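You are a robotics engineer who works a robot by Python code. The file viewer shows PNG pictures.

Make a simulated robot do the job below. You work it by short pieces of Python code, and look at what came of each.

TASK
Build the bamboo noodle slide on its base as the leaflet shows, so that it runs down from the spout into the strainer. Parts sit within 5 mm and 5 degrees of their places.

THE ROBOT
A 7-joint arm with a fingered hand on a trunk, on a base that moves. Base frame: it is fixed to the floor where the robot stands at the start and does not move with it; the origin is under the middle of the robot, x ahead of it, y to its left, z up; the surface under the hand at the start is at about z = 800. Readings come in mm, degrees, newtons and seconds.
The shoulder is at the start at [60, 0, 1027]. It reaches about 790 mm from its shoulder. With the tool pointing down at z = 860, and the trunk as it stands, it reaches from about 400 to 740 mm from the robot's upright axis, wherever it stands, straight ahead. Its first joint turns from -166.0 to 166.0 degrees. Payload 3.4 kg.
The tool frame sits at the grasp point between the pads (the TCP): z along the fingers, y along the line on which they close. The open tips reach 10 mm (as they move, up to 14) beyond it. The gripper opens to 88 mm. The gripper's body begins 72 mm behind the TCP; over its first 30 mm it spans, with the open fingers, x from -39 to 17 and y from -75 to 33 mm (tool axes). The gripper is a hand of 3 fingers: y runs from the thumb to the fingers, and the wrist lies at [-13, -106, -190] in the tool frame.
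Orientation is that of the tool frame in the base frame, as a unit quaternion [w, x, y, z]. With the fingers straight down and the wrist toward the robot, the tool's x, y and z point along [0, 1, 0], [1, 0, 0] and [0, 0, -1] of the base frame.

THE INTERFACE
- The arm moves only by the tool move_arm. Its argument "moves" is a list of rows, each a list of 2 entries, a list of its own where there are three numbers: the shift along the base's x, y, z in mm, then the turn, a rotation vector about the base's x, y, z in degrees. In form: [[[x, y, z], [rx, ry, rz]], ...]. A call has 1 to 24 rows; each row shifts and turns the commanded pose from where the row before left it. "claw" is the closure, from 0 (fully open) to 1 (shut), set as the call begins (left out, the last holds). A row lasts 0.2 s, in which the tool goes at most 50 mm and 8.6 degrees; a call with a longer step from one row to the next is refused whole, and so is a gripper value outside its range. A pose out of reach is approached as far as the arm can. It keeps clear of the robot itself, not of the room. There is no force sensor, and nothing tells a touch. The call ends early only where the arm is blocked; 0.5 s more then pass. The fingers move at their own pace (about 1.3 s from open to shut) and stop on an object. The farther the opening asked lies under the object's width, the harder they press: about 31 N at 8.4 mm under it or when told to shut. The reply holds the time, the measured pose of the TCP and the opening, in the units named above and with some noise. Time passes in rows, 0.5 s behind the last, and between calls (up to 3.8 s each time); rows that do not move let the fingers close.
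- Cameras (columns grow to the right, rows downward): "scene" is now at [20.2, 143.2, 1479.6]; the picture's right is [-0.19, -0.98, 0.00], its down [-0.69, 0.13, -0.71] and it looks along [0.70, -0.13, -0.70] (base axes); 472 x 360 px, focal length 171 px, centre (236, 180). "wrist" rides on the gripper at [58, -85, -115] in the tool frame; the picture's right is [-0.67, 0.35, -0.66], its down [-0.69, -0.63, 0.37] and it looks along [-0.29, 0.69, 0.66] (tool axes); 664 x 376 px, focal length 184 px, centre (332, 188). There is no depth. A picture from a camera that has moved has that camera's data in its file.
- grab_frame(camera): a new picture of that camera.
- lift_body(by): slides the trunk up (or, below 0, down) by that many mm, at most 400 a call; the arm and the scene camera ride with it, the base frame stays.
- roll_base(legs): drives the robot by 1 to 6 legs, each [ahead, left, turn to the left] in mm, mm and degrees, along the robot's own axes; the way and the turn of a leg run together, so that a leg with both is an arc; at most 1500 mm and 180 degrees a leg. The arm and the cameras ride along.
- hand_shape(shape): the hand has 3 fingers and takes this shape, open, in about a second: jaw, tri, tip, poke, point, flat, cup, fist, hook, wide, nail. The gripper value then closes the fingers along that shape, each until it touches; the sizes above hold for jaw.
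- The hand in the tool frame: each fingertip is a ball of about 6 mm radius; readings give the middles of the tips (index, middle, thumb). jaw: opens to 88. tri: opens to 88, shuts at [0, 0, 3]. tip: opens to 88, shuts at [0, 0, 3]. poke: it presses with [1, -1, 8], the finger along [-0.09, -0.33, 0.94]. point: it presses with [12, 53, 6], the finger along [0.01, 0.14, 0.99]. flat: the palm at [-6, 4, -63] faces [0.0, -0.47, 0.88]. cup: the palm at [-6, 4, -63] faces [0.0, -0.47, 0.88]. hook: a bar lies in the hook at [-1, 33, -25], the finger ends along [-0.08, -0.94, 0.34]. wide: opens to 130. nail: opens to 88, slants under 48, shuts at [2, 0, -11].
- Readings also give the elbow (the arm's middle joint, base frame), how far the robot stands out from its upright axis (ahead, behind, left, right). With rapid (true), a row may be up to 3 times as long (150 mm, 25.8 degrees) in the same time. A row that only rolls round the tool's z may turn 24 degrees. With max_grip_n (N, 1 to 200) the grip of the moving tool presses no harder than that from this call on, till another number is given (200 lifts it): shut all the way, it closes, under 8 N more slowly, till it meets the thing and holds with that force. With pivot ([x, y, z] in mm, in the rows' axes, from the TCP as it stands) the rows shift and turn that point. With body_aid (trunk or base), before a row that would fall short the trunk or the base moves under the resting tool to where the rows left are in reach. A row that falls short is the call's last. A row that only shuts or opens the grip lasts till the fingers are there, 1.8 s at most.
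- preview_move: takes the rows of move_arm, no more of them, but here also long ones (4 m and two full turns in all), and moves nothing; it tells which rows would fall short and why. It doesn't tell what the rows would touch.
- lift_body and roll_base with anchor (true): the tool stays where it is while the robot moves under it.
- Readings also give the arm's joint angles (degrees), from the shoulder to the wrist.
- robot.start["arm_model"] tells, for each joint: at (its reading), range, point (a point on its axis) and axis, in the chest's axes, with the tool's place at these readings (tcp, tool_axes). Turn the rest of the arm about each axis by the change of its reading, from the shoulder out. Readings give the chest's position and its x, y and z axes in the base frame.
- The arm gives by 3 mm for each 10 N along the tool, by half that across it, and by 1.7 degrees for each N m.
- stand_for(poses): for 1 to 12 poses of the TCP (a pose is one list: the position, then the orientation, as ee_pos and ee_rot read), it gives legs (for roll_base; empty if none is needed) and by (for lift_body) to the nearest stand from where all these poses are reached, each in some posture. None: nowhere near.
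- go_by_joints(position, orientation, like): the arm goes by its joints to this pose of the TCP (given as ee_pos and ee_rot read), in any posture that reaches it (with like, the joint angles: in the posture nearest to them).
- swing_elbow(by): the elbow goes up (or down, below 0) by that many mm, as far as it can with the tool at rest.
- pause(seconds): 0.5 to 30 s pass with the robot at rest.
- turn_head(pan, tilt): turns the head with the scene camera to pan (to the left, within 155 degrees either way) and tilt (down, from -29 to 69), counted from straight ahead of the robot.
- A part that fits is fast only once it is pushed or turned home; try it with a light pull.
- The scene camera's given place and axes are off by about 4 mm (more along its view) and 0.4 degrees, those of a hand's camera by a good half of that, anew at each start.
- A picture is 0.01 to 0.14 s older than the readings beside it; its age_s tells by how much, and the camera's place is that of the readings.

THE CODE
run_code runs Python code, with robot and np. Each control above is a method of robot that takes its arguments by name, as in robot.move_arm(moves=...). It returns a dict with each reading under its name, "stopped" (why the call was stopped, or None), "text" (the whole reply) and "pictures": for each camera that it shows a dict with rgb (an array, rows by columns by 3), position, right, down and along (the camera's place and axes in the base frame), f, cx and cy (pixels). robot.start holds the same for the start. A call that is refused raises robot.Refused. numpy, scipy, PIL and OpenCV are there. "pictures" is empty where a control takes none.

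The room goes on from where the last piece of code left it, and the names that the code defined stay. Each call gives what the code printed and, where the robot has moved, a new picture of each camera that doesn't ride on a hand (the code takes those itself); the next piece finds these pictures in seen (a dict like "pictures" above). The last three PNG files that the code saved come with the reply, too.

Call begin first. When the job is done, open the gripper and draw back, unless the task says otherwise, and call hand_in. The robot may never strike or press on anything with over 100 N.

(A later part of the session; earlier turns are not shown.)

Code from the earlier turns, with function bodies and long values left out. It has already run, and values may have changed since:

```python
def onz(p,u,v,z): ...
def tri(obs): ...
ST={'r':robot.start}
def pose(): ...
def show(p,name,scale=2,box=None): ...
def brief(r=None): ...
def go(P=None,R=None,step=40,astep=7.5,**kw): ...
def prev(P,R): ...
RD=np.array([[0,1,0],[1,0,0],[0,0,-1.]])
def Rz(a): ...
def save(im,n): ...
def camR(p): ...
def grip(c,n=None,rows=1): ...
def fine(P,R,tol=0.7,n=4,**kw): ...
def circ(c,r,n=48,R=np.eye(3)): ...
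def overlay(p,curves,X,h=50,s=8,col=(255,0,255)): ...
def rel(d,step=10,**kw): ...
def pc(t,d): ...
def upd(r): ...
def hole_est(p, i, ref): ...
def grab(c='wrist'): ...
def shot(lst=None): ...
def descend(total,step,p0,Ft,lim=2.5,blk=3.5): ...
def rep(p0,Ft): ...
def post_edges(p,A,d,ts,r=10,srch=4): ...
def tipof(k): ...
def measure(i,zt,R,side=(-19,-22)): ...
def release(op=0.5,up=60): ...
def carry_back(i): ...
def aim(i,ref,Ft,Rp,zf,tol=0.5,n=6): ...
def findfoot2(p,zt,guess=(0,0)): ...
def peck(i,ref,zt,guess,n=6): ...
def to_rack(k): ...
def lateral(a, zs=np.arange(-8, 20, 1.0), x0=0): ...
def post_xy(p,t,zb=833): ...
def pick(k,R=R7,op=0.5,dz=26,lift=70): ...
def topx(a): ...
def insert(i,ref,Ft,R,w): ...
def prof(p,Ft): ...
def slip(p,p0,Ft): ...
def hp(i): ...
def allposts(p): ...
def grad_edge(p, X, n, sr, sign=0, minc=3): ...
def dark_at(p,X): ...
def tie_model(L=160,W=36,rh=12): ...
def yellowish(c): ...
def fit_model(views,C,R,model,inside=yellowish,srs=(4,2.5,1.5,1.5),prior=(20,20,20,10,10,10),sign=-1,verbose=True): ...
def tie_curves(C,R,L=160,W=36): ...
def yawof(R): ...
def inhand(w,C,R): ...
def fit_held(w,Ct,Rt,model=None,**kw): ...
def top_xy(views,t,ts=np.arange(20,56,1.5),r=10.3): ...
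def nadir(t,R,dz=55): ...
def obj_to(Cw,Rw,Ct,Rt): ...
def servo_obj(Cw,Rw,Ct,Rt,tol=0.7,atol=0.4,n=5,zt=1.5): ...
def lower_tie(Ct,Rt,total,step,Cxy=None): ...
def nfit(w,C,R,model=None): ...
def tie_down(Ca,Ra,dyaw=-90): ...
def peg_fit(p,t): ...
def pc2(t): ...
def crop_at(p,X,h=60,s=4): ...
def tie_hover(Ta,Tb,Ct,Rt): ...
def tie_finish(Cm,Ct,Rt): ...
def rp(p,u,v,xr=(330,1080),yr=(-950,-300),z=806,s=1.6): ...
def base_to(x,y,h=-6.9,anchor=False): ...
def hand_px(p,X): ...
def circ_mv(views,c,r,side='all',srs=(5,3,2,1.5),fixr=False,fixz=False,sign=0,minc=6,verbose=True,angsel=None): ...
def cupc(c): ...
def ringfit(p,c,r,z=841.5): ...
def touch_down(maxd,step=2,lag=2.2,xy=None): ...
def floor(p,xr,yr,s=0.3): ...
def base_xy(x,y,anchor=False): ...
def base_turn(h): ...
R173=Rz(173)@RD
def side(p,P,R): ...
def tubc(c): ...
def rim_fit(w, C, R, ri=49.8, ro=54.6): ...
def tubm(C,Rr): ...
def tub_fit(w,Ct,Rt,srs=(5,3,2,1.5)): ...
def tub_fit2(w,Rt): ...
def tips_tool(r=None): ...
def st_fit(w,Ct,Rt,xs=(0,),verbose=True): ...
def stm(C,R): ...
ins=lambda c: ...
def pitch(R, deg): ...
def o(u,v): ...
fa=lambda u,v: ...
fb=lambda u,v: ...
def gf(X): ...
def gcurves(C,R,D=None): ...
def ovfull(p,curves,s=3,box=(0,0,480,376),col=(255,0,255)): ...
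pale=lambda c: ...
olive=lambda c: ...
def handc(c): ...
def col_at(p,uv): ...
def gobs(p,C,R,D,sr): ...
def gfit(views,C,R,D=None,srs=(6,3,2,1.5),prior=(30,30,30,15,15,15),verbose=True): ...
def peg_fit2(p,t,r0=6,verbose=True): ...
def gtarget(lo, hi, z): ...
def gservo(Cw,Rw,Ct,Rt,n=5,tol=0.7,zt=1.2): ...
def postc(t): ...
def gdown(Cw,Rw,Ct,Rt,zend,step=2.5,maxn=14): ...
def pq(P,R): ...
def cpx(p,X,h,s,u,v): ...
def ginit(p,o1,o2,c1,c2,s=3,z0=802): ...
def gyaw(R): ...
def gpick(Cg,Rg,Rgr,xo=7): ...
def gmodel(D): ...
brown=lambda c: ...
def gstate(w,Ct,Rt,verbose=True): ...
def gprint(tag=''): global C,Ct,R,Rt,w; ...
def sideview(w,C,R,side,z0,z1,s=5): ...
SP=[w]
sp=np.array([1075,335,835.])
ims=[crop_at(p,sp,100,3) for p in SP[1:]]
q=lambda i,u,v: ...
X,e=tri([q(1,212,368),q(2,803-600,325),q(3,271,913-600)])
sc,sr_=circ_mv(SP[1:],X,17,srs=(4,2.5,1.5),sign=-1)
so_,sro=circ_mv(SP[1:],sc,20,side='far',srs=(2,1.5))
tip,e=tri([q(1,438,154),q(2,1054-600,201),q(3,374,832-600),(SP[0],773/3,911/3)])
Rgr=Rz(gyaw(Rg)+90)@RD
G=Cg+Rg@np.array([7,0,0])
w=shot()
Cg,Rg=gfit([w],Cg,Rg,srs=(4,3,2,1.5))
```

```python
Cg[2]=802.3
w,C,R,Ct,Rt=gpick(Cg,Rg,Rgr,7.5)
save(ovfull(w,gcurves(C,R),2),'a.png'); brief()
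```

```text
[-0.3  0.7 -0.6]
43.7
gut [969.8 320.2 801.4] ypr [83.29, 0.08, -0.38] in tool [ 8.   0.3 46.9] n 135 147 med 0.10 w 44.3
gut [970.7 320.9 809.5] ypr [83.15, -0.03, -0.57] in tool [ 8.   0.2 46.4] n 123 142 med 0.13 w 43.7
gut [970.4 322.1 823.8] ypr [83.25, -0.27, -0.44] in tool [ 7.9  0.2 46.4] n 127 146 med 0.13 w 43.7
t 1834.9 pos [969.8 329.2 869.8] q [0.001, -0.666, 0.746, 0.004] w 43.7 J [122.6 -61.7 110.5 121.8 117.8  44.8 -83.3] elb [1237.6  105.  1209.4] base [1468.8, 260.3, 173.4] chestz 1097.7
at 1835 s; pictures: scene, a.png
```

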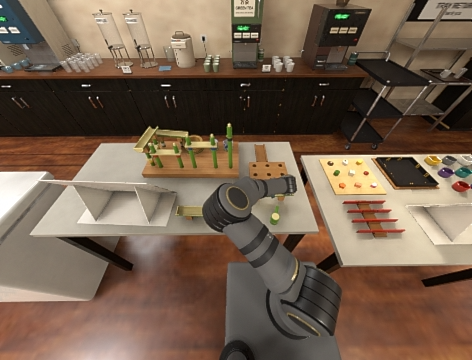

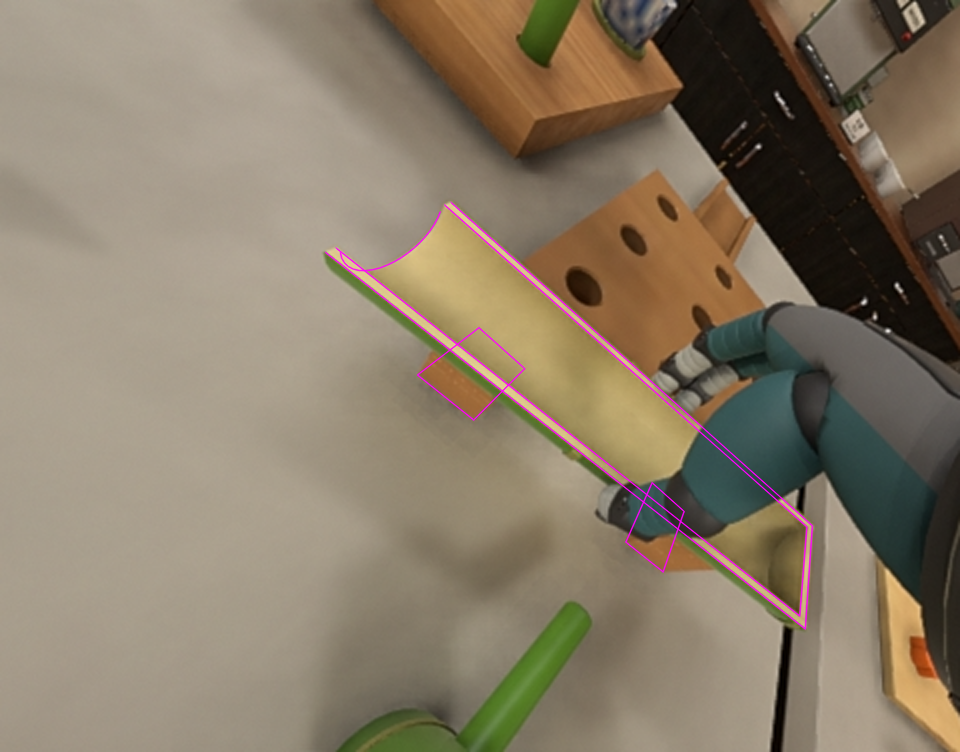

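```python
go([975,325,980],R173,step=18); go([985,315,1170],R173,step=22)
print(ST['r']['trunk travel left (down, up)'])
base_xy(1440,0); base_xy(1345,-140)
w=shot(); C,R,Ct,Rt=gstate(w,Ct,Rt); brief()
for P in ([670,-57,1085],[655,-176,1085],[705,-178,1110],[705,-178,1035]): print(P,prev(P,R173).split('\n')[0])
show(w,'a.png',2)
```

```text
[-570.0, 20.0]
base [1440.9, 6.3, 173.2] tcp [957.5, 60.6, 1171.4] [104.2, -46.9, 65.0, 101.9, 66.6, 70.8, -42.3]
base [1343.0, -147.0, 173.3] tcp [860.4, -92.3, 1170.8] [104.1, -47.0, 65.0, 101.9, 66.6, 70.7, -42.2]
gut [ 859.6  -99.5 1125.3] ypr [82.84, -0.38, 0.31] in tool [ 7.8  0.6 46.6] n 114 126 med 0.11 w 44.4
t 1843.5 pos [ 860.5  -91.9 1170.8] q [-0.001, -0.663, 0.749, 0.003] w 44.4 J [104.2 -47.   65.1 101.9  66.6  70.7 -42.2] elb [1191.5 -296.1 1283.8] base [1343.1, -146.9, 173.3] chestz 1096.6
[670, -57, 1085] every row is in reach
[655, -176, 1085] every row is in reach
[705, -178, 1110] every row is in reach
[705, -178, 1035] every row is in reach
at 1843 s; pictures: scene, a.png
```

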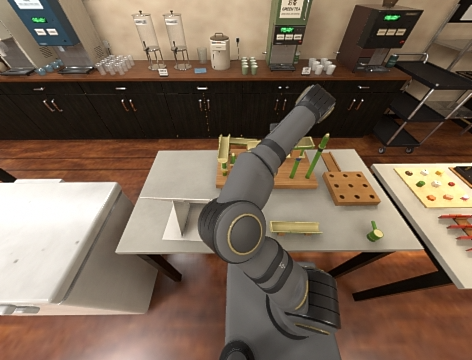

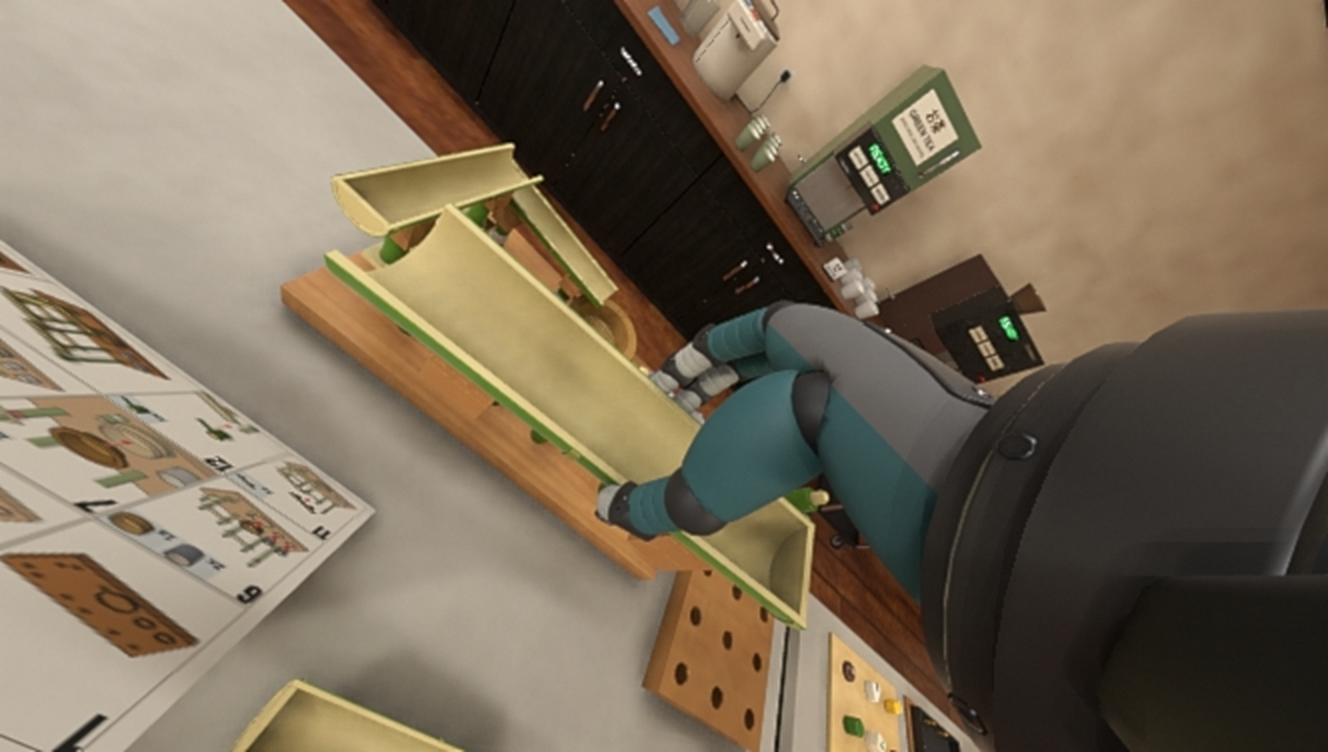

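```python
upd(robot.lift_body(by=17))
t4=np.r_[hp(4),1005.]; t5=np.r_[hp(5),1005.]
go([760,-170,1160],R173,step=22); go([700,-176,1125],R173,step=20); brief()
PV=[]
for P in ([655,-176,1090],[665,-120,1110],[665,-60,1115]):
    t=prev(P,R173)
    if 'short' in t: print('skip',P,t); continue
    go(P,R173,step=20); shot(PV); brief()
ims=[]
for p in PV:
    ims.append(np.vstack([overlay(p,postc(t),t,45,4) for t in (t4,t5)]))
save(np.hstack(ims),'b.png')
```

```text
t 1848.4 pos [ 700.9 -175.1 1125.2] q [0.001, -0.663, 0.749, -0.001] w 44.4 J [130.1 -60.6  91.3  64.8  73.7  65.9 -18.4] elb [1093.4 -268.3 1238.8] base [1343.1, -146.9, 173.3] chestz 1113.1
t 1850.1 pos [ 655.3 -177.3 1091.3] q [-0.001, -0.663, 0.749, 0.002] w 44.0 J [141.4 -67.1  96.   48.6  75.8  64.1 -11.6] elb [1060.5 -238.6 1210.1] base [1343.1, -146.9, 173.3] chestz 1113.1
t 1852.1 pos [ 664.3 -119.4 1109.8] q [0.003, -0.664, 0.748, -0.001] w 44.1 J [146.9 -64.   97.2  49.4  76.5  66.4 -18.3] elb [1059.1 -213.3 1223.2] base [1343.1, -146.9, 173.3] chestz 1113.1
t 1854.6 pos [ 665.3  -61.5 1114.1] q [-0.003, -0.664, 0.748, 0.0] w 43.5 J [155.  -63.   99.6  47.   78.5  67.3 -23.6] elb [1050.4 -179.2 1227.1] base [1343.1, -146.9, 173.3] chestz 1113.1
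at 1855 s; pictures: scene, b.png
```

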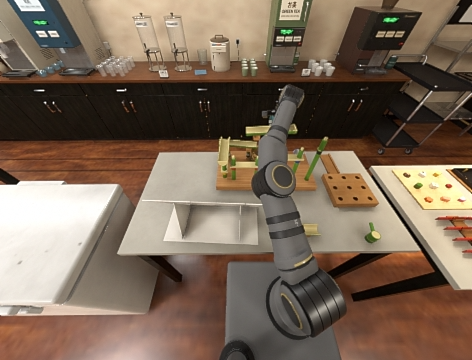

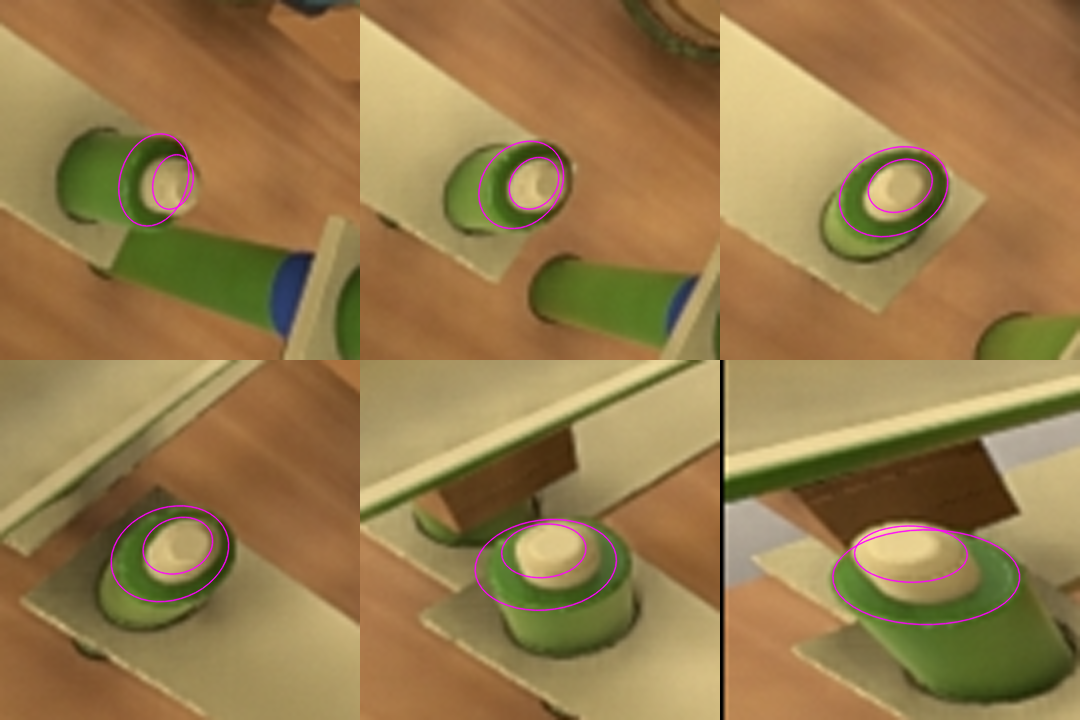

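```python
a4=peg_fit2(PV[2],np.r_[hp(4),1002.5]); a5=peg_fit2(PV[0],np.r_[hp(5),1002.5])
print(np.linalg.norm(a4-a5),np.degrees(np.arctan2(*(a4-a5)[1::-1])))
a4[2]=a5[2]=1006
i1=np.hstack([overlay(PV[2],postc(a4),a4,30,8),overlay(PV[0],postc(a5),a5,30,8)]); save(i1,'b.png')
Cw,Rw=gtarget(a5,a4,1012)
print('closed end',Cw+Rw@np.array([112,0,60]),'H3',hp(3))
go([690,-170,1120],R173,step=20)
w=shot(); C,R,Ct,Rt=gstate(w,Ct,Rt)
P,Rr=obj_to(np.r_[Cw[:2],1070],Rw,Ct,Rt); go(P,Rr,step=12)
w,C,R,Ct,Rt=gservo(np.r_[Cw[:2],1066],Rw,Ct,Rt,n=3,tol=1.2,zt=3)
save(ovfull(w,gcurves(C,R)+postc(a4)+postc(a5),3),'a.png'); brief()
```

```text
peg [ 711.7 -125.6] r 7.30 33 sd 0.23 cam off [32.4 -4.5]
peg [ 696.1 -243.4] r 7.31 30 sd 0.27 cam off [37.7 -1.7]
118.83644085611118 82.4233095161781
closed end [ 718.7  -73.5 1072. ] H3 [721.1 -51.9]
gut [ 688.8 -177.2 1074.4] ypr [82.4, -1.01, -1.09] in tool [ 7.5  0.  46.3] n 114 132 med 0.11 w 44.0
 gservo [-0.6  1.9 -4.2] [-0.21, -0.32, 0.12] tool [ 7.4  0.1 46.3] 120
 gservo [ 0.1 -0.6 -1.3] [-0.06, 0.13, -0.17] tool [ 7.5  0.1 46.2] 125
t 1859.9 pos [ 703.9 -175.4 1113.3] q [-0.009, -0.663, 0.748, -0.001] w 44.0 J [127.2 -61.1  91.1  70.3  76.   63.2 -21.1] elb [1100.8 -279.2 1239.3] base [1343.1, -146.9, 173.3] chestz 1116.3
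at 1860 s; pictures: scene, b.png, a.png
```

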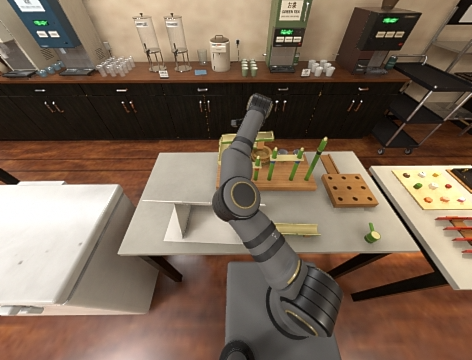

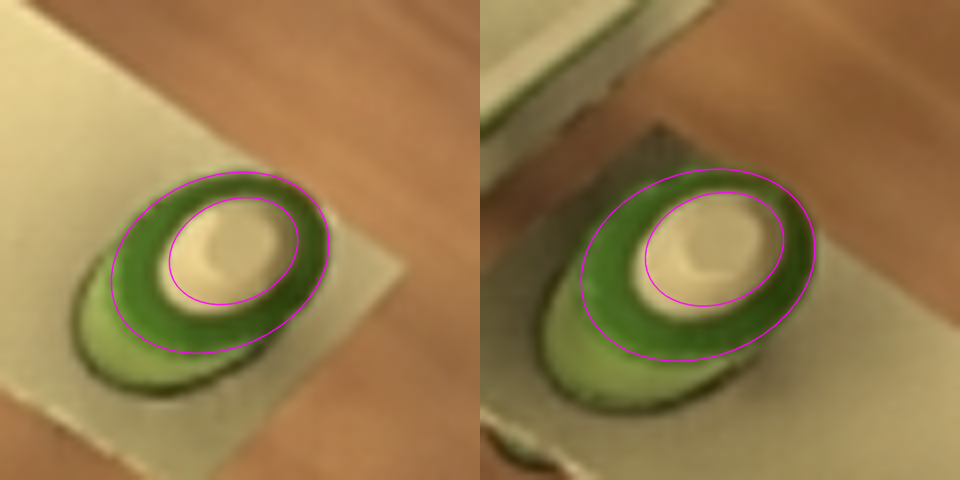

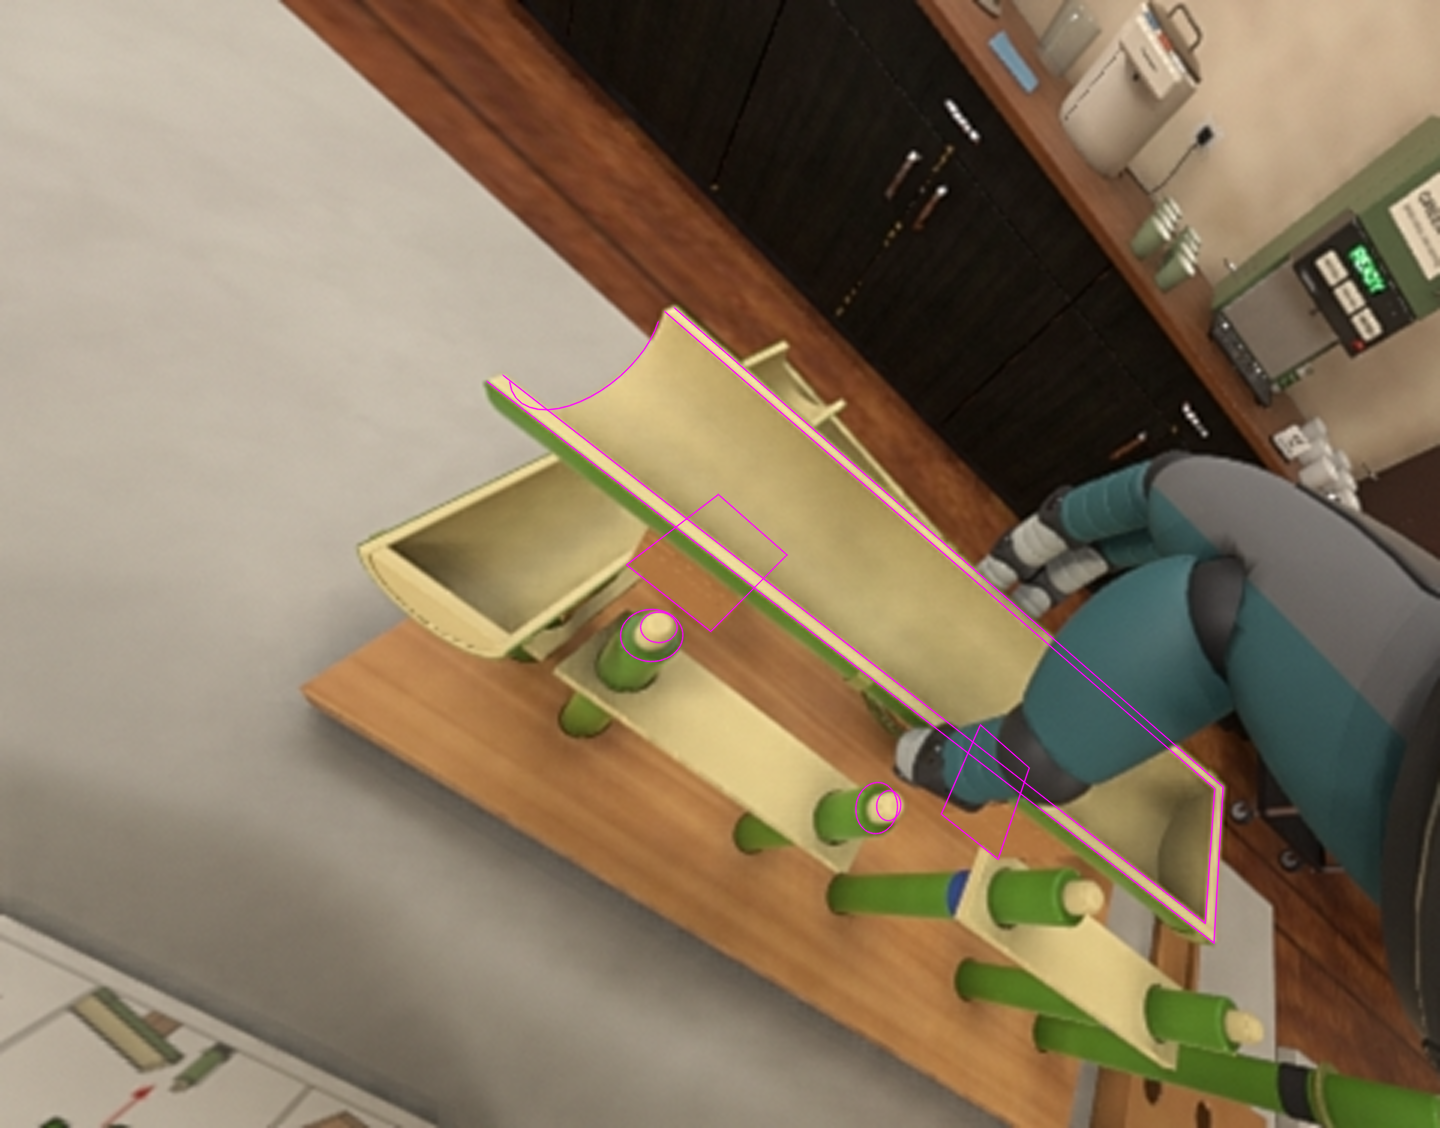

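```python
rel([0,0,-42],8)
w,C,R,Ct,Rt=gservo(Cw,Rw,Ct,Rt,n=7)
e=Cw-C
if np.linalg.norm(e[:2])<1.2 and gfit.good>100:
    w,C,R,Ct,Rt=gdown(Cw,Rw,Ct,Rt,989)
gprint()
save(ovfull(w,gcurves(C,R)+postc(a4)+postc(a5),3,(120,80,440,330)),'a.png'); brief()
```

```text
gservo [  0.2  -1.6 -12.5] [-0.02, 0.23, -0.22] tool [ 7.5 -0.1 46.2] 106
 gservo [ 0.2 -1.9 -2.6] [0.22, 0.33, -0.36] tool [ 7.4 -0.2 46. ] 119
 gservo [ 1.   0.6 -2.5] [0.09, -0.28, 0.08] tool [ 7.4 -0.2 46. ] 122
 gservo [-0.5 -0.1  1. ] [0.1, -0.22, 0.13] tool [ 7.4 -0.2 46. ] 122
z 1009.5 dxy [ 1.5 -0.5] ypr [-0.2, 0.1, 0.2] slip [ 0.1 -0.  -0. ] rot 0.0 lag 0.9 121
z 1006.7 dxy [-1.3 -1. ] ypr [-0.2, 0.1, 0.1] slip [ 0. -0.  0.] rot 0.1 lag 0.7 121
z 1004.5 dxy [ 0.3 -0.8] ypr [-0.2, 0.1, 0.3] slip [-0.   0.1  0. ] rot 0.1 lag 0.9 124
z 1003.1 dxy [-0.5 -0.1] ypr [-0.2, 0.5, 0.3] slip [ 0.2 -0.  -0.1] rot 0.3 lag 2.0 123
z 999.4 dxy [-1.4 -1. ] ypr [-0.3, 1.4, 0.2] slip [ 1.1  0.  -0.3] rot 1.3 lag 0.8 132
z 996.3 dxy [0.1 0.5] ypr [-0.8, 0.3, 0.2] slip [ 0.4  0.1 -0. ] rot 0.6 lag 0.3 126
z 994.4 dxy [-0.9  1. ] ypr [-0.7, 0.3, 0.3] slip [ 0.3  0.1 -0. ] rot 0.7 lag 0.8 125
z 993.0 dxy [-0.5 -0.4] ypr [-0.9, -0.3, 0.2] slip [0.2 0.2 0.2] rot 0.9 lag 1.9 123
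z 991.3 dxy [ 1.9 -0.9] ypr [-0.8, 0.2, 0.0] slip [ 0.2 -0.1 -0.7] rot 0.6 lag 2.7 123
z 990.1 dxy [-0.5 -0.6] ypr [0.2, 1.1, -0.6] slip [ 0.4  0.6 -2.5] rot 1.2 lag 4.1 114
 lo [ -0.4   0.1 991.8] hi [ -0.4  -0.9 991.7] ypr [-0.5, 0.0, -0.4] tool [ 7.5 -0.4 42. ] 130
t 1879.4 pos [ 705.5 -176.7 1034.7] q [-0.012, -0.659, 0.752, 0.003] w 43.2 J [123.9 -65.3  97.3  80.4  81.7  52.7 -27.3] elb [1104.  -299.3 1222.1] base [1343.1, -146.9, 173.3] chestz 1116.3
at 1879 s; pictures: scene, a.png
```

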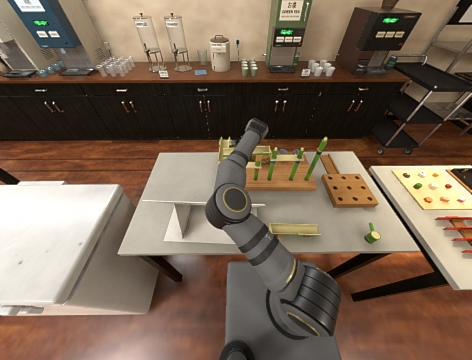

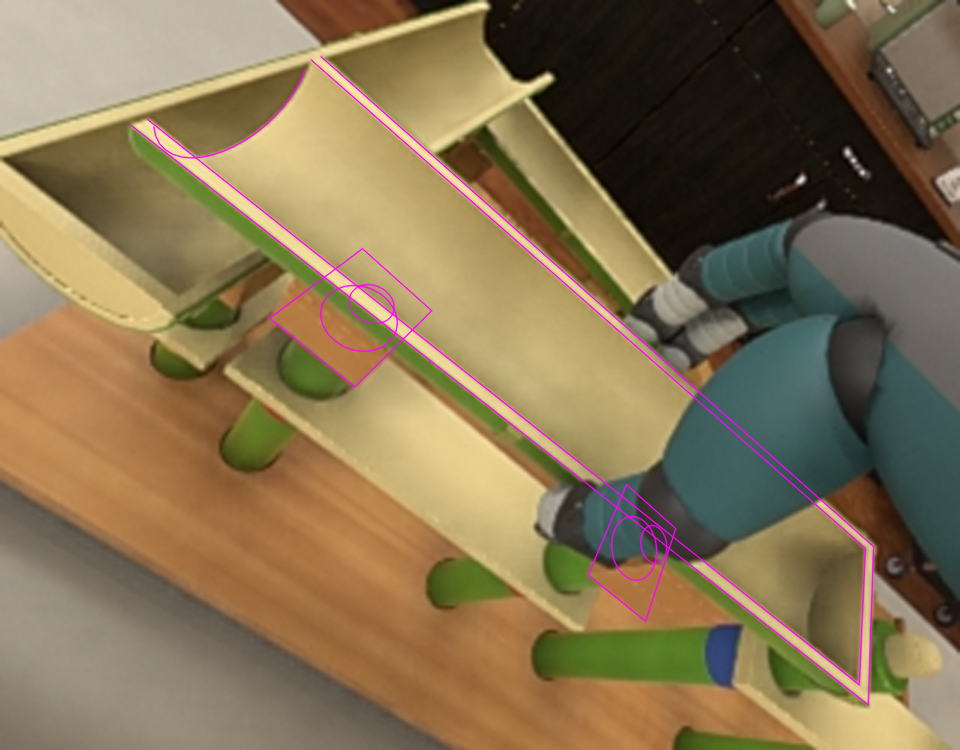

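```python
grip(0.4); grip(0.25)
rel([0,0,15],4); rel([0,0,35],12)
w=shot(); CR,RR=gfit([w],C,R,srs=(4,3,2,1.5)); print(CR-Cw)
save(ovfull(w,gcurves(CR,RR),2),'a.png')
go([720,-170,1160],R173,step=22); go([900,-60,1170],R173,step=25); brief()
base_xy(1420,-20)
Rm7=Rz(-180)@R173
print(prev([1000,-10,1150],Rz(90)@R173)); print(prev([1000,-10,1150],Rz(-90)@R173))
print(ST['r']["joints allow a turn about the tool's z of"])
```

```text
gut [ 704.3 -185.6  992.8] ypr [81.99, 0.09, -0.37] {'i+': 27, 'o-': 29, 'i-': 29, 'eo': 10, 'ei': 11, 'arc': 16, 'f-': 18, 'v-': 10} med 0.11
[  0.4  -1.1 -19.2]
go err [-2.7 -1.8  1.3] 0.2
t 1888.2 pos [ 901.6  -59.5 1168.3] q [-0.002, -0.665, 0.747, 0.0] w 68.4 J [ 99.9 -45.   59.2 112.5  65.9  69.2 -51.7] elb [1205.4 -294.  1311.8] base [1343.1, -146.9, 173.3] chestz 1115.2
base [1419.4, -18.9, 173.2] tcp [978.1, 65.1, 1168.7] [99.9, -44.9, 59.3, 112.5, 65.9, 69.2, -51.8]
every row is in reach
fingertips at the last pose, as now bent (base frame): [[1002.0, -48.0, 1146.0], [987.0, -46.0, 1146.0], [1004.0, 31.0, 1147.0]]
every row is in reach
fingertips at the last pose, as now bent (base frame): [[996.0, 31.0, 1145.0], [1011.0, 29.0, 1145.0], [994.0, -48.0, 1146.0]]
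Traceback (most recent call last):
  File "code195", line 9, in <module>
    print(ST['r']["joints allow a turn about the tool's z of"])
          ~~~~~~~^^^^^^^^^^^^^^^^^^^^^^^^^^^^^^^^^^^^^^^^^^^^^
KeyError: "joints allow a turn about the tool's z of"
at 1890 s; pictures: scene, a.png
```

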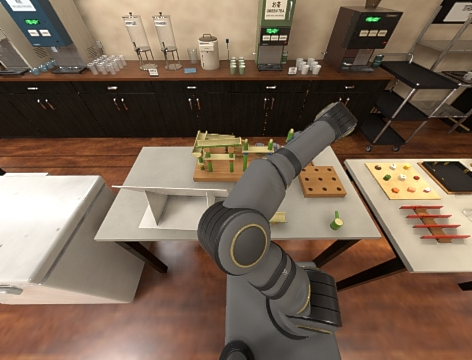

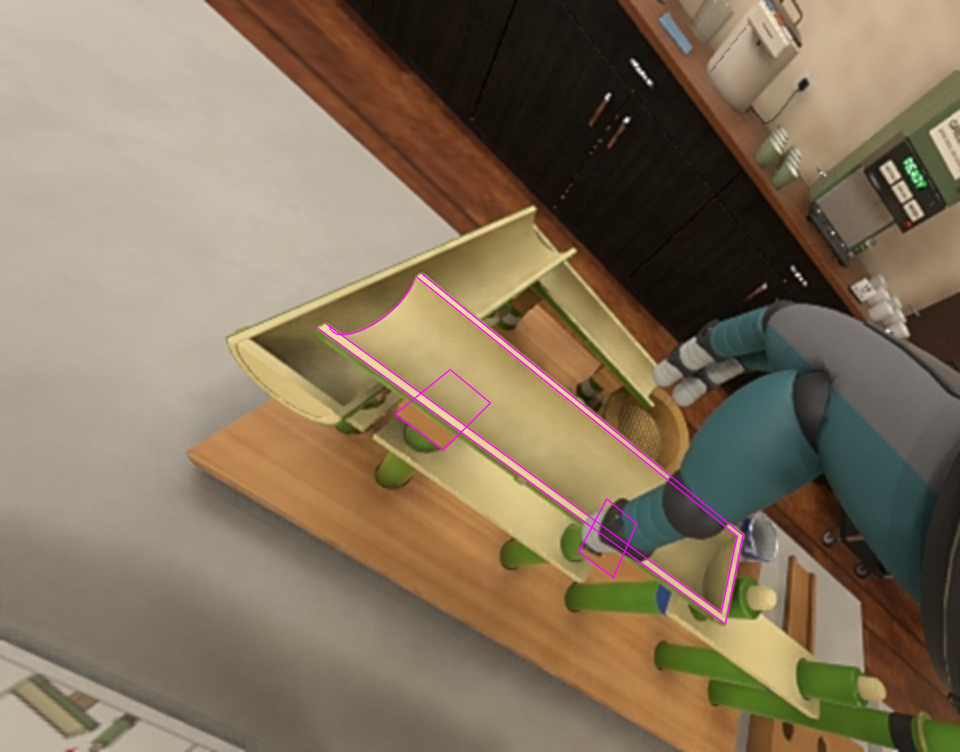

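```python
Pf,Rf=pose()
def pv_turn(Pmid,turn,Pend):
    rows=[[(np.array(Pmid)-Pf).tolist(),[0,0,0]]]+[[[0,0,0],[0,0,turn/6]]]*6+[[((np.array(Pend)-Pmid)/4).tolist(),[0,0,0]]]*4
    return robot.preview_move(moves=rows)['text'].split('\n')[0]
bx,by,_=ST['r']['robot x, y, heading']
for b in ((1420,-19),(1400,100),(1380,50),(1450,200),(1380,-100)):
    d=np.array([bx-b[0],by-b[1],0]); 
    for turn in (-179,181):
        print(b,turn,pv_turn(np.array([1000,0,1100.])+d,turn,np.array([1015,-20,848.])+d))
```

```text
(1420, -19) -179 every row is in reach
(1420, -19) 181 every row is in reach
(1400, 100) -179 would fall short: row 7, 8 (row 7: joint 6, 7 at its end (1 is at the shoulder); short by 1.0 mm and 18.0 degrees; another posture of the arm reaches the last pose; with body_aid the robot looks for a place from which the rows are in reach)
(1400, 100) 181 every row is in reach
(1380, 50) -179 every row is in reach
(1380, 50) 181 every row is in reach
(1450, 200) -179 would fall short: row 5, 6, 7, 8, 9, 10, 11 (row 5: joint 6 at its end (1 is at the shoulder); short by 0.0 mm and 14.0 degrees; another posture of the arm reaches the last pose; with body_aid the robot looks for a place from which the rows are in reach)
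(1450, 200) 181 would fall short: row 7, 8 (row 7: joint 6 at its end (1 is at the shoulder); short by 2.0 mm and 12.0 degrees; another posture of the arm reaches the last pose; with body_aid the robot looks for a place from which the rows are in reach)
(1380, -100) -179 every row is in reach
(1380, -100) 181 every row is in reach
at 1890 s; pictures: scene
```

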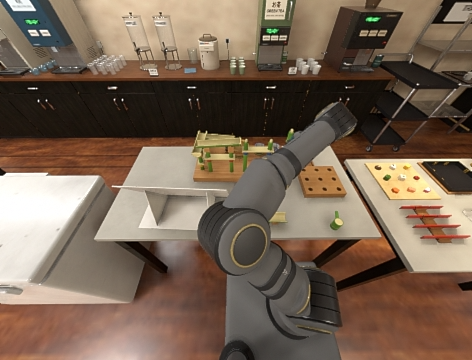

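```python
go([1020,0,1150],R173,step=25)
base_xy(1382,50)
go([1000,0,1110],R173,step=25)
for k in (60,120,181): go([1000,0,1110],Rz(k)@R173,step=25); brief()
R354=Rz(181)@R173
def armclear():
    P,R=pose(); wr=P+R@np.array([-13,-106,-190.]); el=np.array(ST['r']['elbow'])
    pts=np.array([[1010,-165,1071],[940,-157,936],[869,-149,802],[747,151,1113],[736,68,1057],[722,-51,1057]],float)
    u=wr-el; t=np.clip((pts-el)@u/(u@u),0,1); print('wrist',wr,'forearm distances',np.linalg.norm(pts-(el+t[:,None]*u),axis=1))
armclear()
go([1012,-15,1030],R354,step=20); brief(); armclear()
go([1012,-15,960],R354,step=20); brief(); armclear()
w=shot(); Cg=np.array([1018,-8,802.]); Rg=Rz(-96)
save(ovfull(w,gcurves(Cg,Rg),3),'a.png')
```

```text
base [1378.3, 48.7, 173.7] tcp [982.3, 68.9, 1149.7] [83.4, -57.7, 50.0, 125.1, 66.8, 71.4, -46.3]
t 1896.5 pos [ 999.3   -1.9 1109.3] q [0.0, 0.948, -0.318, -0.002] w 68.4 J [ 76.1 -35.1  58.4 124.5  67.9  79.9 -97.4] elb [1311.3  -78.9 1337.4] base [1378.4, 48.7, 173.7] chestz 1112.9
t 1898.8 pos [1000.9    0.3 1110.4] q [-0.001, 0.98, 0.199, 0.006] w 68.4 J [ 119.   -21.2  108.6   99.4   46.5  101.5 -135.3] elb [1236.    -5.9 1351.5] base [1378.4, 48.7, 173.7] chestz 1114.0
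go err [-1.3 -0.7  1.8] 2.5
t 1901.1 pos [ 998.7   -0.7 1111.8] q [0.001, 0.758, 0.653, -0.002] w 68.4 J [ 139.2  -23.9  144.3   83.8   18.5  113.5 -173.4] elb [1202.5    0.1 1341.8] base [1378.4, 48.7, 173.7] chestz 1114.3
wrist [ 892.3    2.9 1302. ] forearm distances [295.8 402.2 523.1 280.6 297.8 303.2]
!! out of reach, approached as far as the arm can: row 2 (row 2: joint 3, 7 at its end (1 is at the shoulder); short by 9.0 mm and 1.0 degrees)
go err [-7.6  8.4 56.6] 2.7
t 1901.9 pos [1004.4   -6.6 1086.6] q [-0.002, 0.759, 0.652, 0.002] w 68.4 J [ 137.3  -24.3  144.1   88.    18.8  109.1 -173.1] elb [1203.5   -8.5 1342.1] base [1378.4, 48.7, 173.7] chestz 1114.3
wrist [ 897.6   -4.5 1276.6] forearm distances [275.5 375.5 496.9 271.3 282.1 284.9]
!! out of reach, approached as far as the arm can: row 2 (row 2: joint 3, 7 at its end (1 is at the shoulder); short by 19.0 mm and 1.0 degrees)
go err [ -6.5   5.1 109.7] 2.3
t 1902.7 pos [1005.5   -9.9 1069.7] q [-0.006, 0.756, 0.655, 0.004] w 68.4 J [ 137.9  -24.9  146.2   90.1   18.3  106.1 -172.6] elb [1201.1   -6.9 1338.6] base [1378.4, 48.7, 173.7] chestz 1114.1
wrist [ 899.1  -10.4 1259.9] forearm distances [261.8 357.9 479.4 266.  271.9 272.4]
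at 1903 s; pictures: scene, a.png
```

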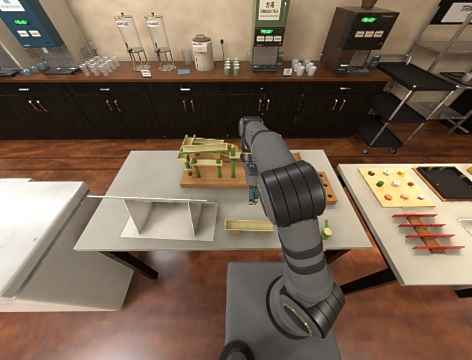

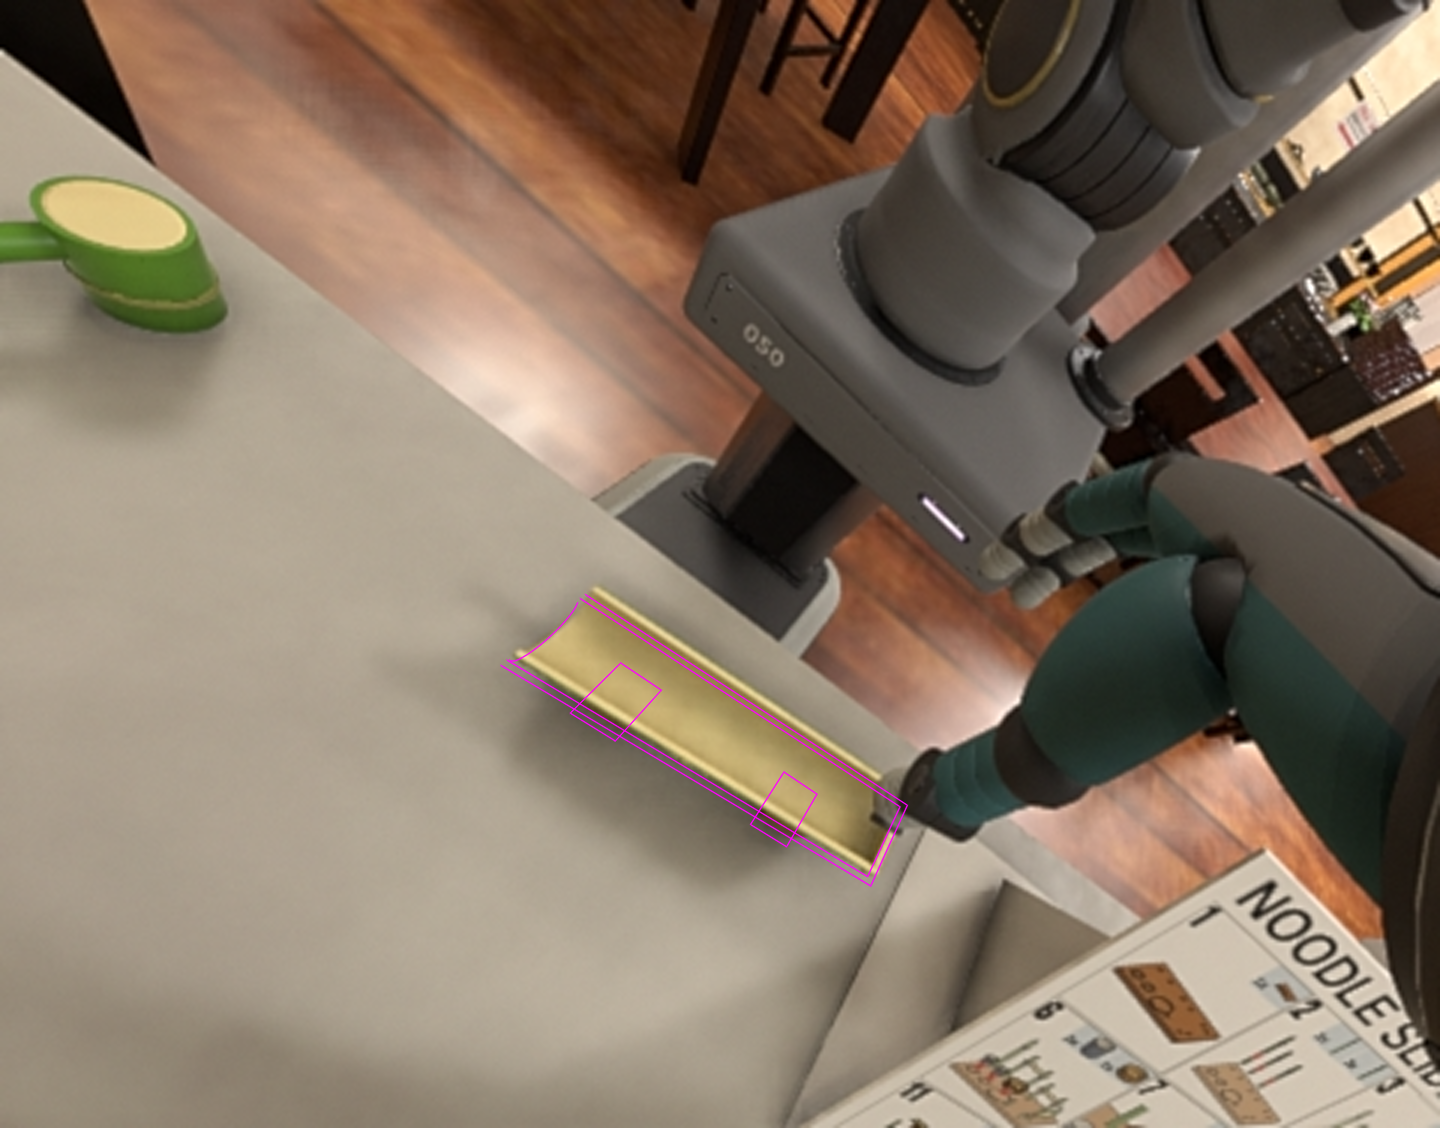

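```python
go([1000,0,1110],Rz(175)@R173,step=25)
for k in (120,60,0): go([1000,0,1110],Rz(k)@R173,step=25)
brief()
Pf,Rf=pose(); print(pv_turn(np.array([1000,0,1110.]),-179,np.array([1020,-15,848.])))
for k in (-60,-120,-179): go([1000,0,1110],Rz(k)@R173,step=25); brief()
armclear(); print(prev([1020,-15,848],Rz(-179)@R173))
```

```text
t 1910.9 pos [1000.4    0.9 1109.2] q [-0.002, -0.663, 0.749, 0.001] w 68.4 J [115.4  32.2 147.  133.9 -48.8  49.2  56.3] elb [1366.6  163.9 1351.9] base [1378.4, 48.7, 173.7] chestz 1114.4
would fall short: row 7 (row 7: joint 6, 7 at its end (1 is at the shoulder); short by 2.0 mm and 7.0 degrees; another posture of the arm reaches the last pose; with body_aid the robot looks for a place from which the rows are in reach)
t 1913.2 pos [ 999.    -1.  1110.3] q [-0.002, -0.199, 0.98, -0.003] w 68.4 J [ 88.   10.5 127.9 116.6 -44.7  81.9 112.8] elb [1299.1   84.5 1375. ] base [1378.4, 48.7, 173.7] chestz 1114.5
t 1915.3 pos [1000.5   -1.1 1110.1] q [0.003, 0.316, 0.949, 0.001] w 68.4 J [102.7 -25.1 117.7  92.5  -4.3 101.9 132.3] elb [1256.1  -51.9 1341.2] base [1378.4, 48.7, 173.7] chestz 1113.8
!! out of reach, approached as far as the arm can: row 8 (row 8: joint 6, 7 at its end (1 is at the shoulder); short by 1.0 mm and 6.0 degrees)
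go err [ 0.7  1.5 -1.9] 5.4
t 1917.4 pos [1000.7    1.5 1108.1] q [-0.005, 0.711, 0.703, -0.001] w 68.4 J [125.  -29.5 125.9  84.1  19.7 114.8 173.3] elb [1207.6  -29.2 1329.3] base [1378.4, 48.7, 173.7] chestz 1114.1
wrist [ 896.2  -11.4 1298.9] forearm distances [280.3 393.1 516.3 288.4 300.8 300.7]
every row is in reach
fingertips at the last pose, as now bent (base frame): [[1059.0, -12.0, 844.0], [1058.0, -26.0, 845.0], [980.0, -11.0, 845.0]]
at 1917 s; pictures: scene
```

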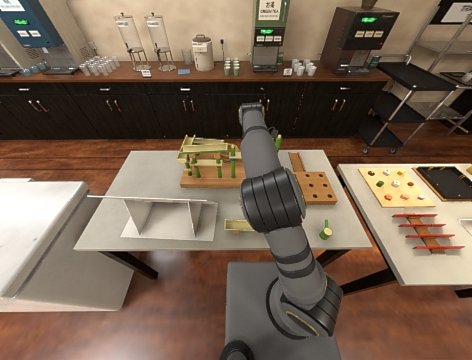

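```python
Rm6=Rz(-179)@R173
for z in (1050,990,940):
    go([1018,-12,z],Rm6,step=20); brief(); armclear()
w=shot(); Cg,Rg=gfit([w],np.array([1026,-8,802.]),Rz(-96),srs=(9,6,3,2,1.5),prior=(30,30,2,1,1,15))
save(ovfull(w,gcurves(Cg,Rg),3),'a.png')
```

```text
t 1918.8 pos [1016.3  -11.9 1049.6] q [0.002, 0.741, 0.671, 0.003] w 68.4 J [116.3 -35.6 116.9  94.9  28.7 107.6 172.6] elb [1208.2  -66.  1317.8] base [1378.4, 48.7, 173.7] chestz 1113.8
wrist [ 908.2  -14.6 1238.8] forearm distances [234.2 336.2 458.7 263.1 263.7 262.8]
t 1919.9 pos [1018.2  -12.4  990.3] q [0.001, 0.744, 0.668, -0.003] w 68.4 J [116.3 -43.6 117.2  99.7  35.2 100.5 167.9] elb [1193.6  -86.9 1292.4] base [1378.4, 48.7, 173.7] chestz 1113.8
wrist [ 912.   -12.9 1180.6] forearm distances [193.6 285.3 404.6 242.2 229.8 229.9]
t 1921.1 pos [1018.7  -11.6  940.2] q [0.001, 0.744, 0.668, -0.003] w 68.4 J [116.9 -51.8 118.3 101.3  41.6  96.4 163.7] elb [1178.7 -103.9 1260.8] base [1378.4, 48.7, 173.7] chestz 1113.6
wrist [ 912.5  -12.1 1130.5] forearm distances [160.1 244.1 358.6 233.  207.3 207.9]
gut [1023.9  -10.4  801.6] ypr [-96.33, 0.04, -0.59] {'i+': 27, 'o-': 33, 'i-': 32, 'eo': 9, 'ei': 10, 'arc': 16, 'f-': 16, 'v-': 10} med 0.11
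at 1922 s; pictures: scene, a.png
```

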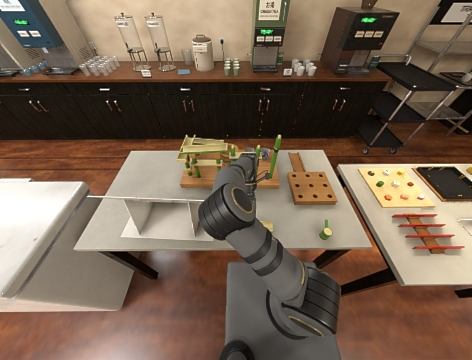

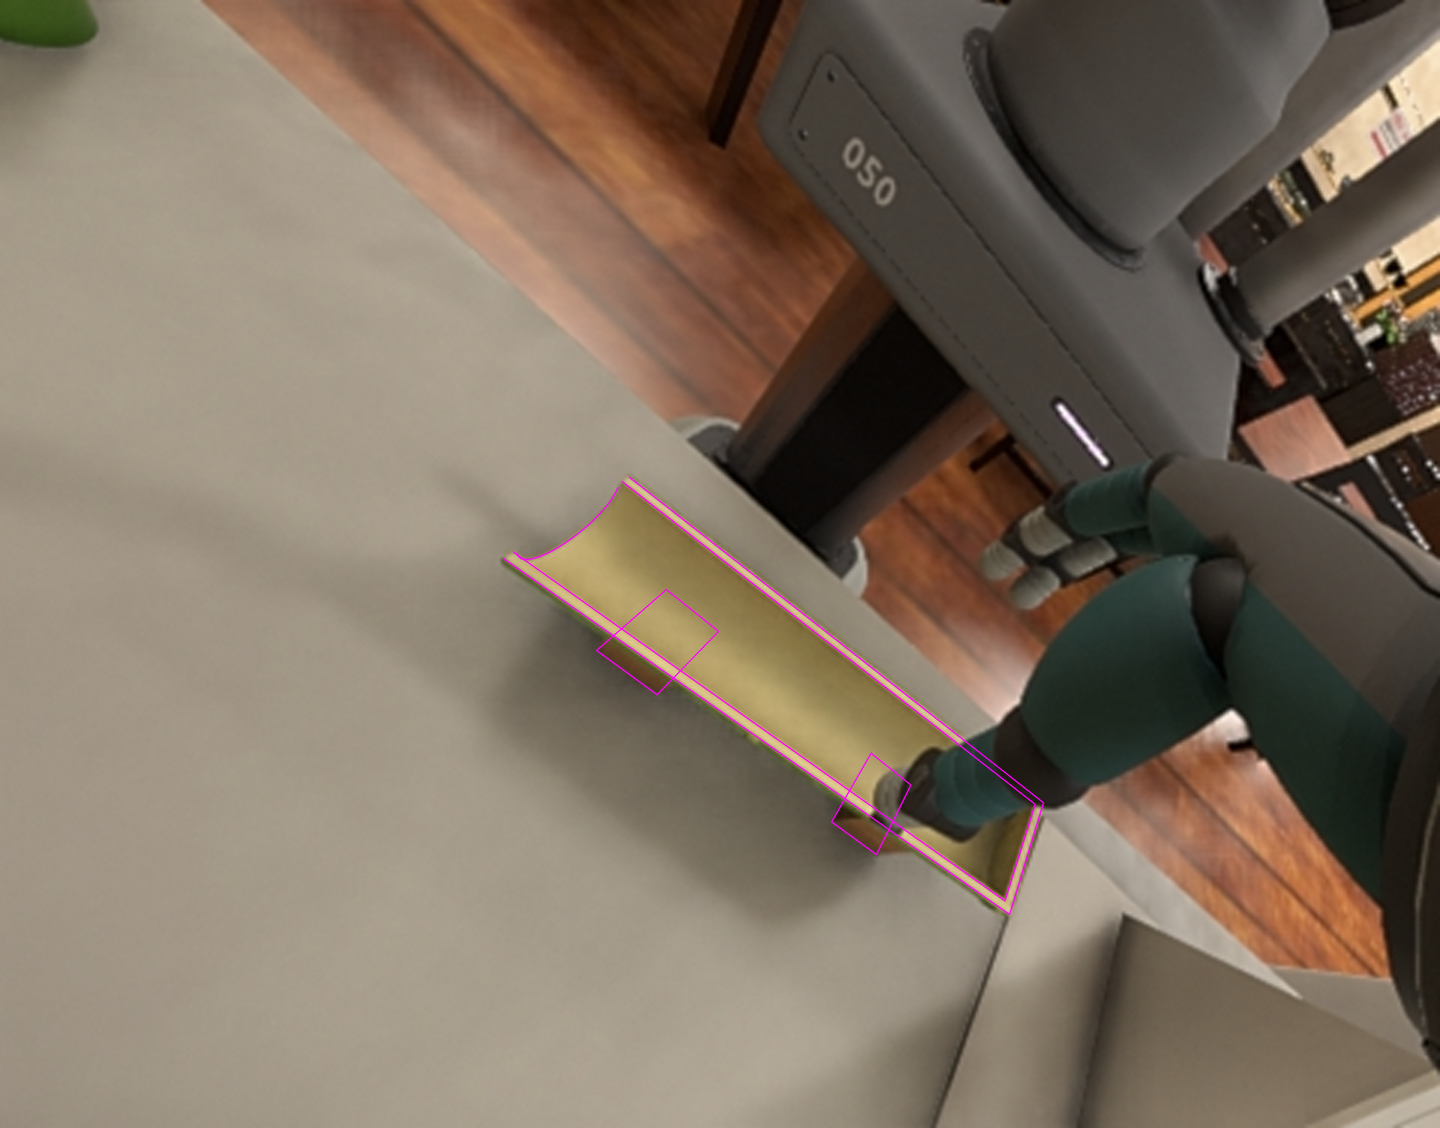

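```python
Rgr=Rz(gyaw(Rg)+90)@RD
G=Cg+Rg@np.array([7.5,0,0]); G[2]=848.3
go(G+[0,0,40],Rgr,step=15,claw=0.22); fine(G+[0,0,40],Rgr); brief(); armclear()
w=shot(); Cg,Rg=gfit([w],Cg,Rg,srs=(4,3,2,1.5)); save(ovfull(w,gcurves(Cg,Rg),2),'a.png')
print(prev(G,Rgr))
s=grab('scene'); show(s,'b.png',4,(80,100,380,320))
```

```text
t 1925.6 pos [1022.7  -18.7  888.2] q [0.002, 0.748, 0.664, 0.001] w 70.6 J [116.9 -60.1 120.2 101.7  48.9  93.3 161.3] elb [1172.5 -124.3 1226.8] base [1378.4, 48.7, 173.7] chestz 1113.7
wrist [ 915.1  -18.7 1077.8] forearm distances [123.6 199.6 308.4 241.5 200.1 196.9]
gut [1024.3  -10.1  801.8] ypr [-96.18, -0.04, -0.3] {'i+': 27, 'o-': 30, 'i-': 28, 'eo': 10, 'ei': 10, 'arc': 16, 'f-': 13, 'v-': 15} med 0.11
every row is in reach
fingertips at the last pose, as now bent (base frame): [[1065.0, -13.0, 844.0], [1063.0, -28.0, 844.0], [984.0, -12.0, 845.0]]
at 1926 s; pictures: scene, a.png, b.png
```

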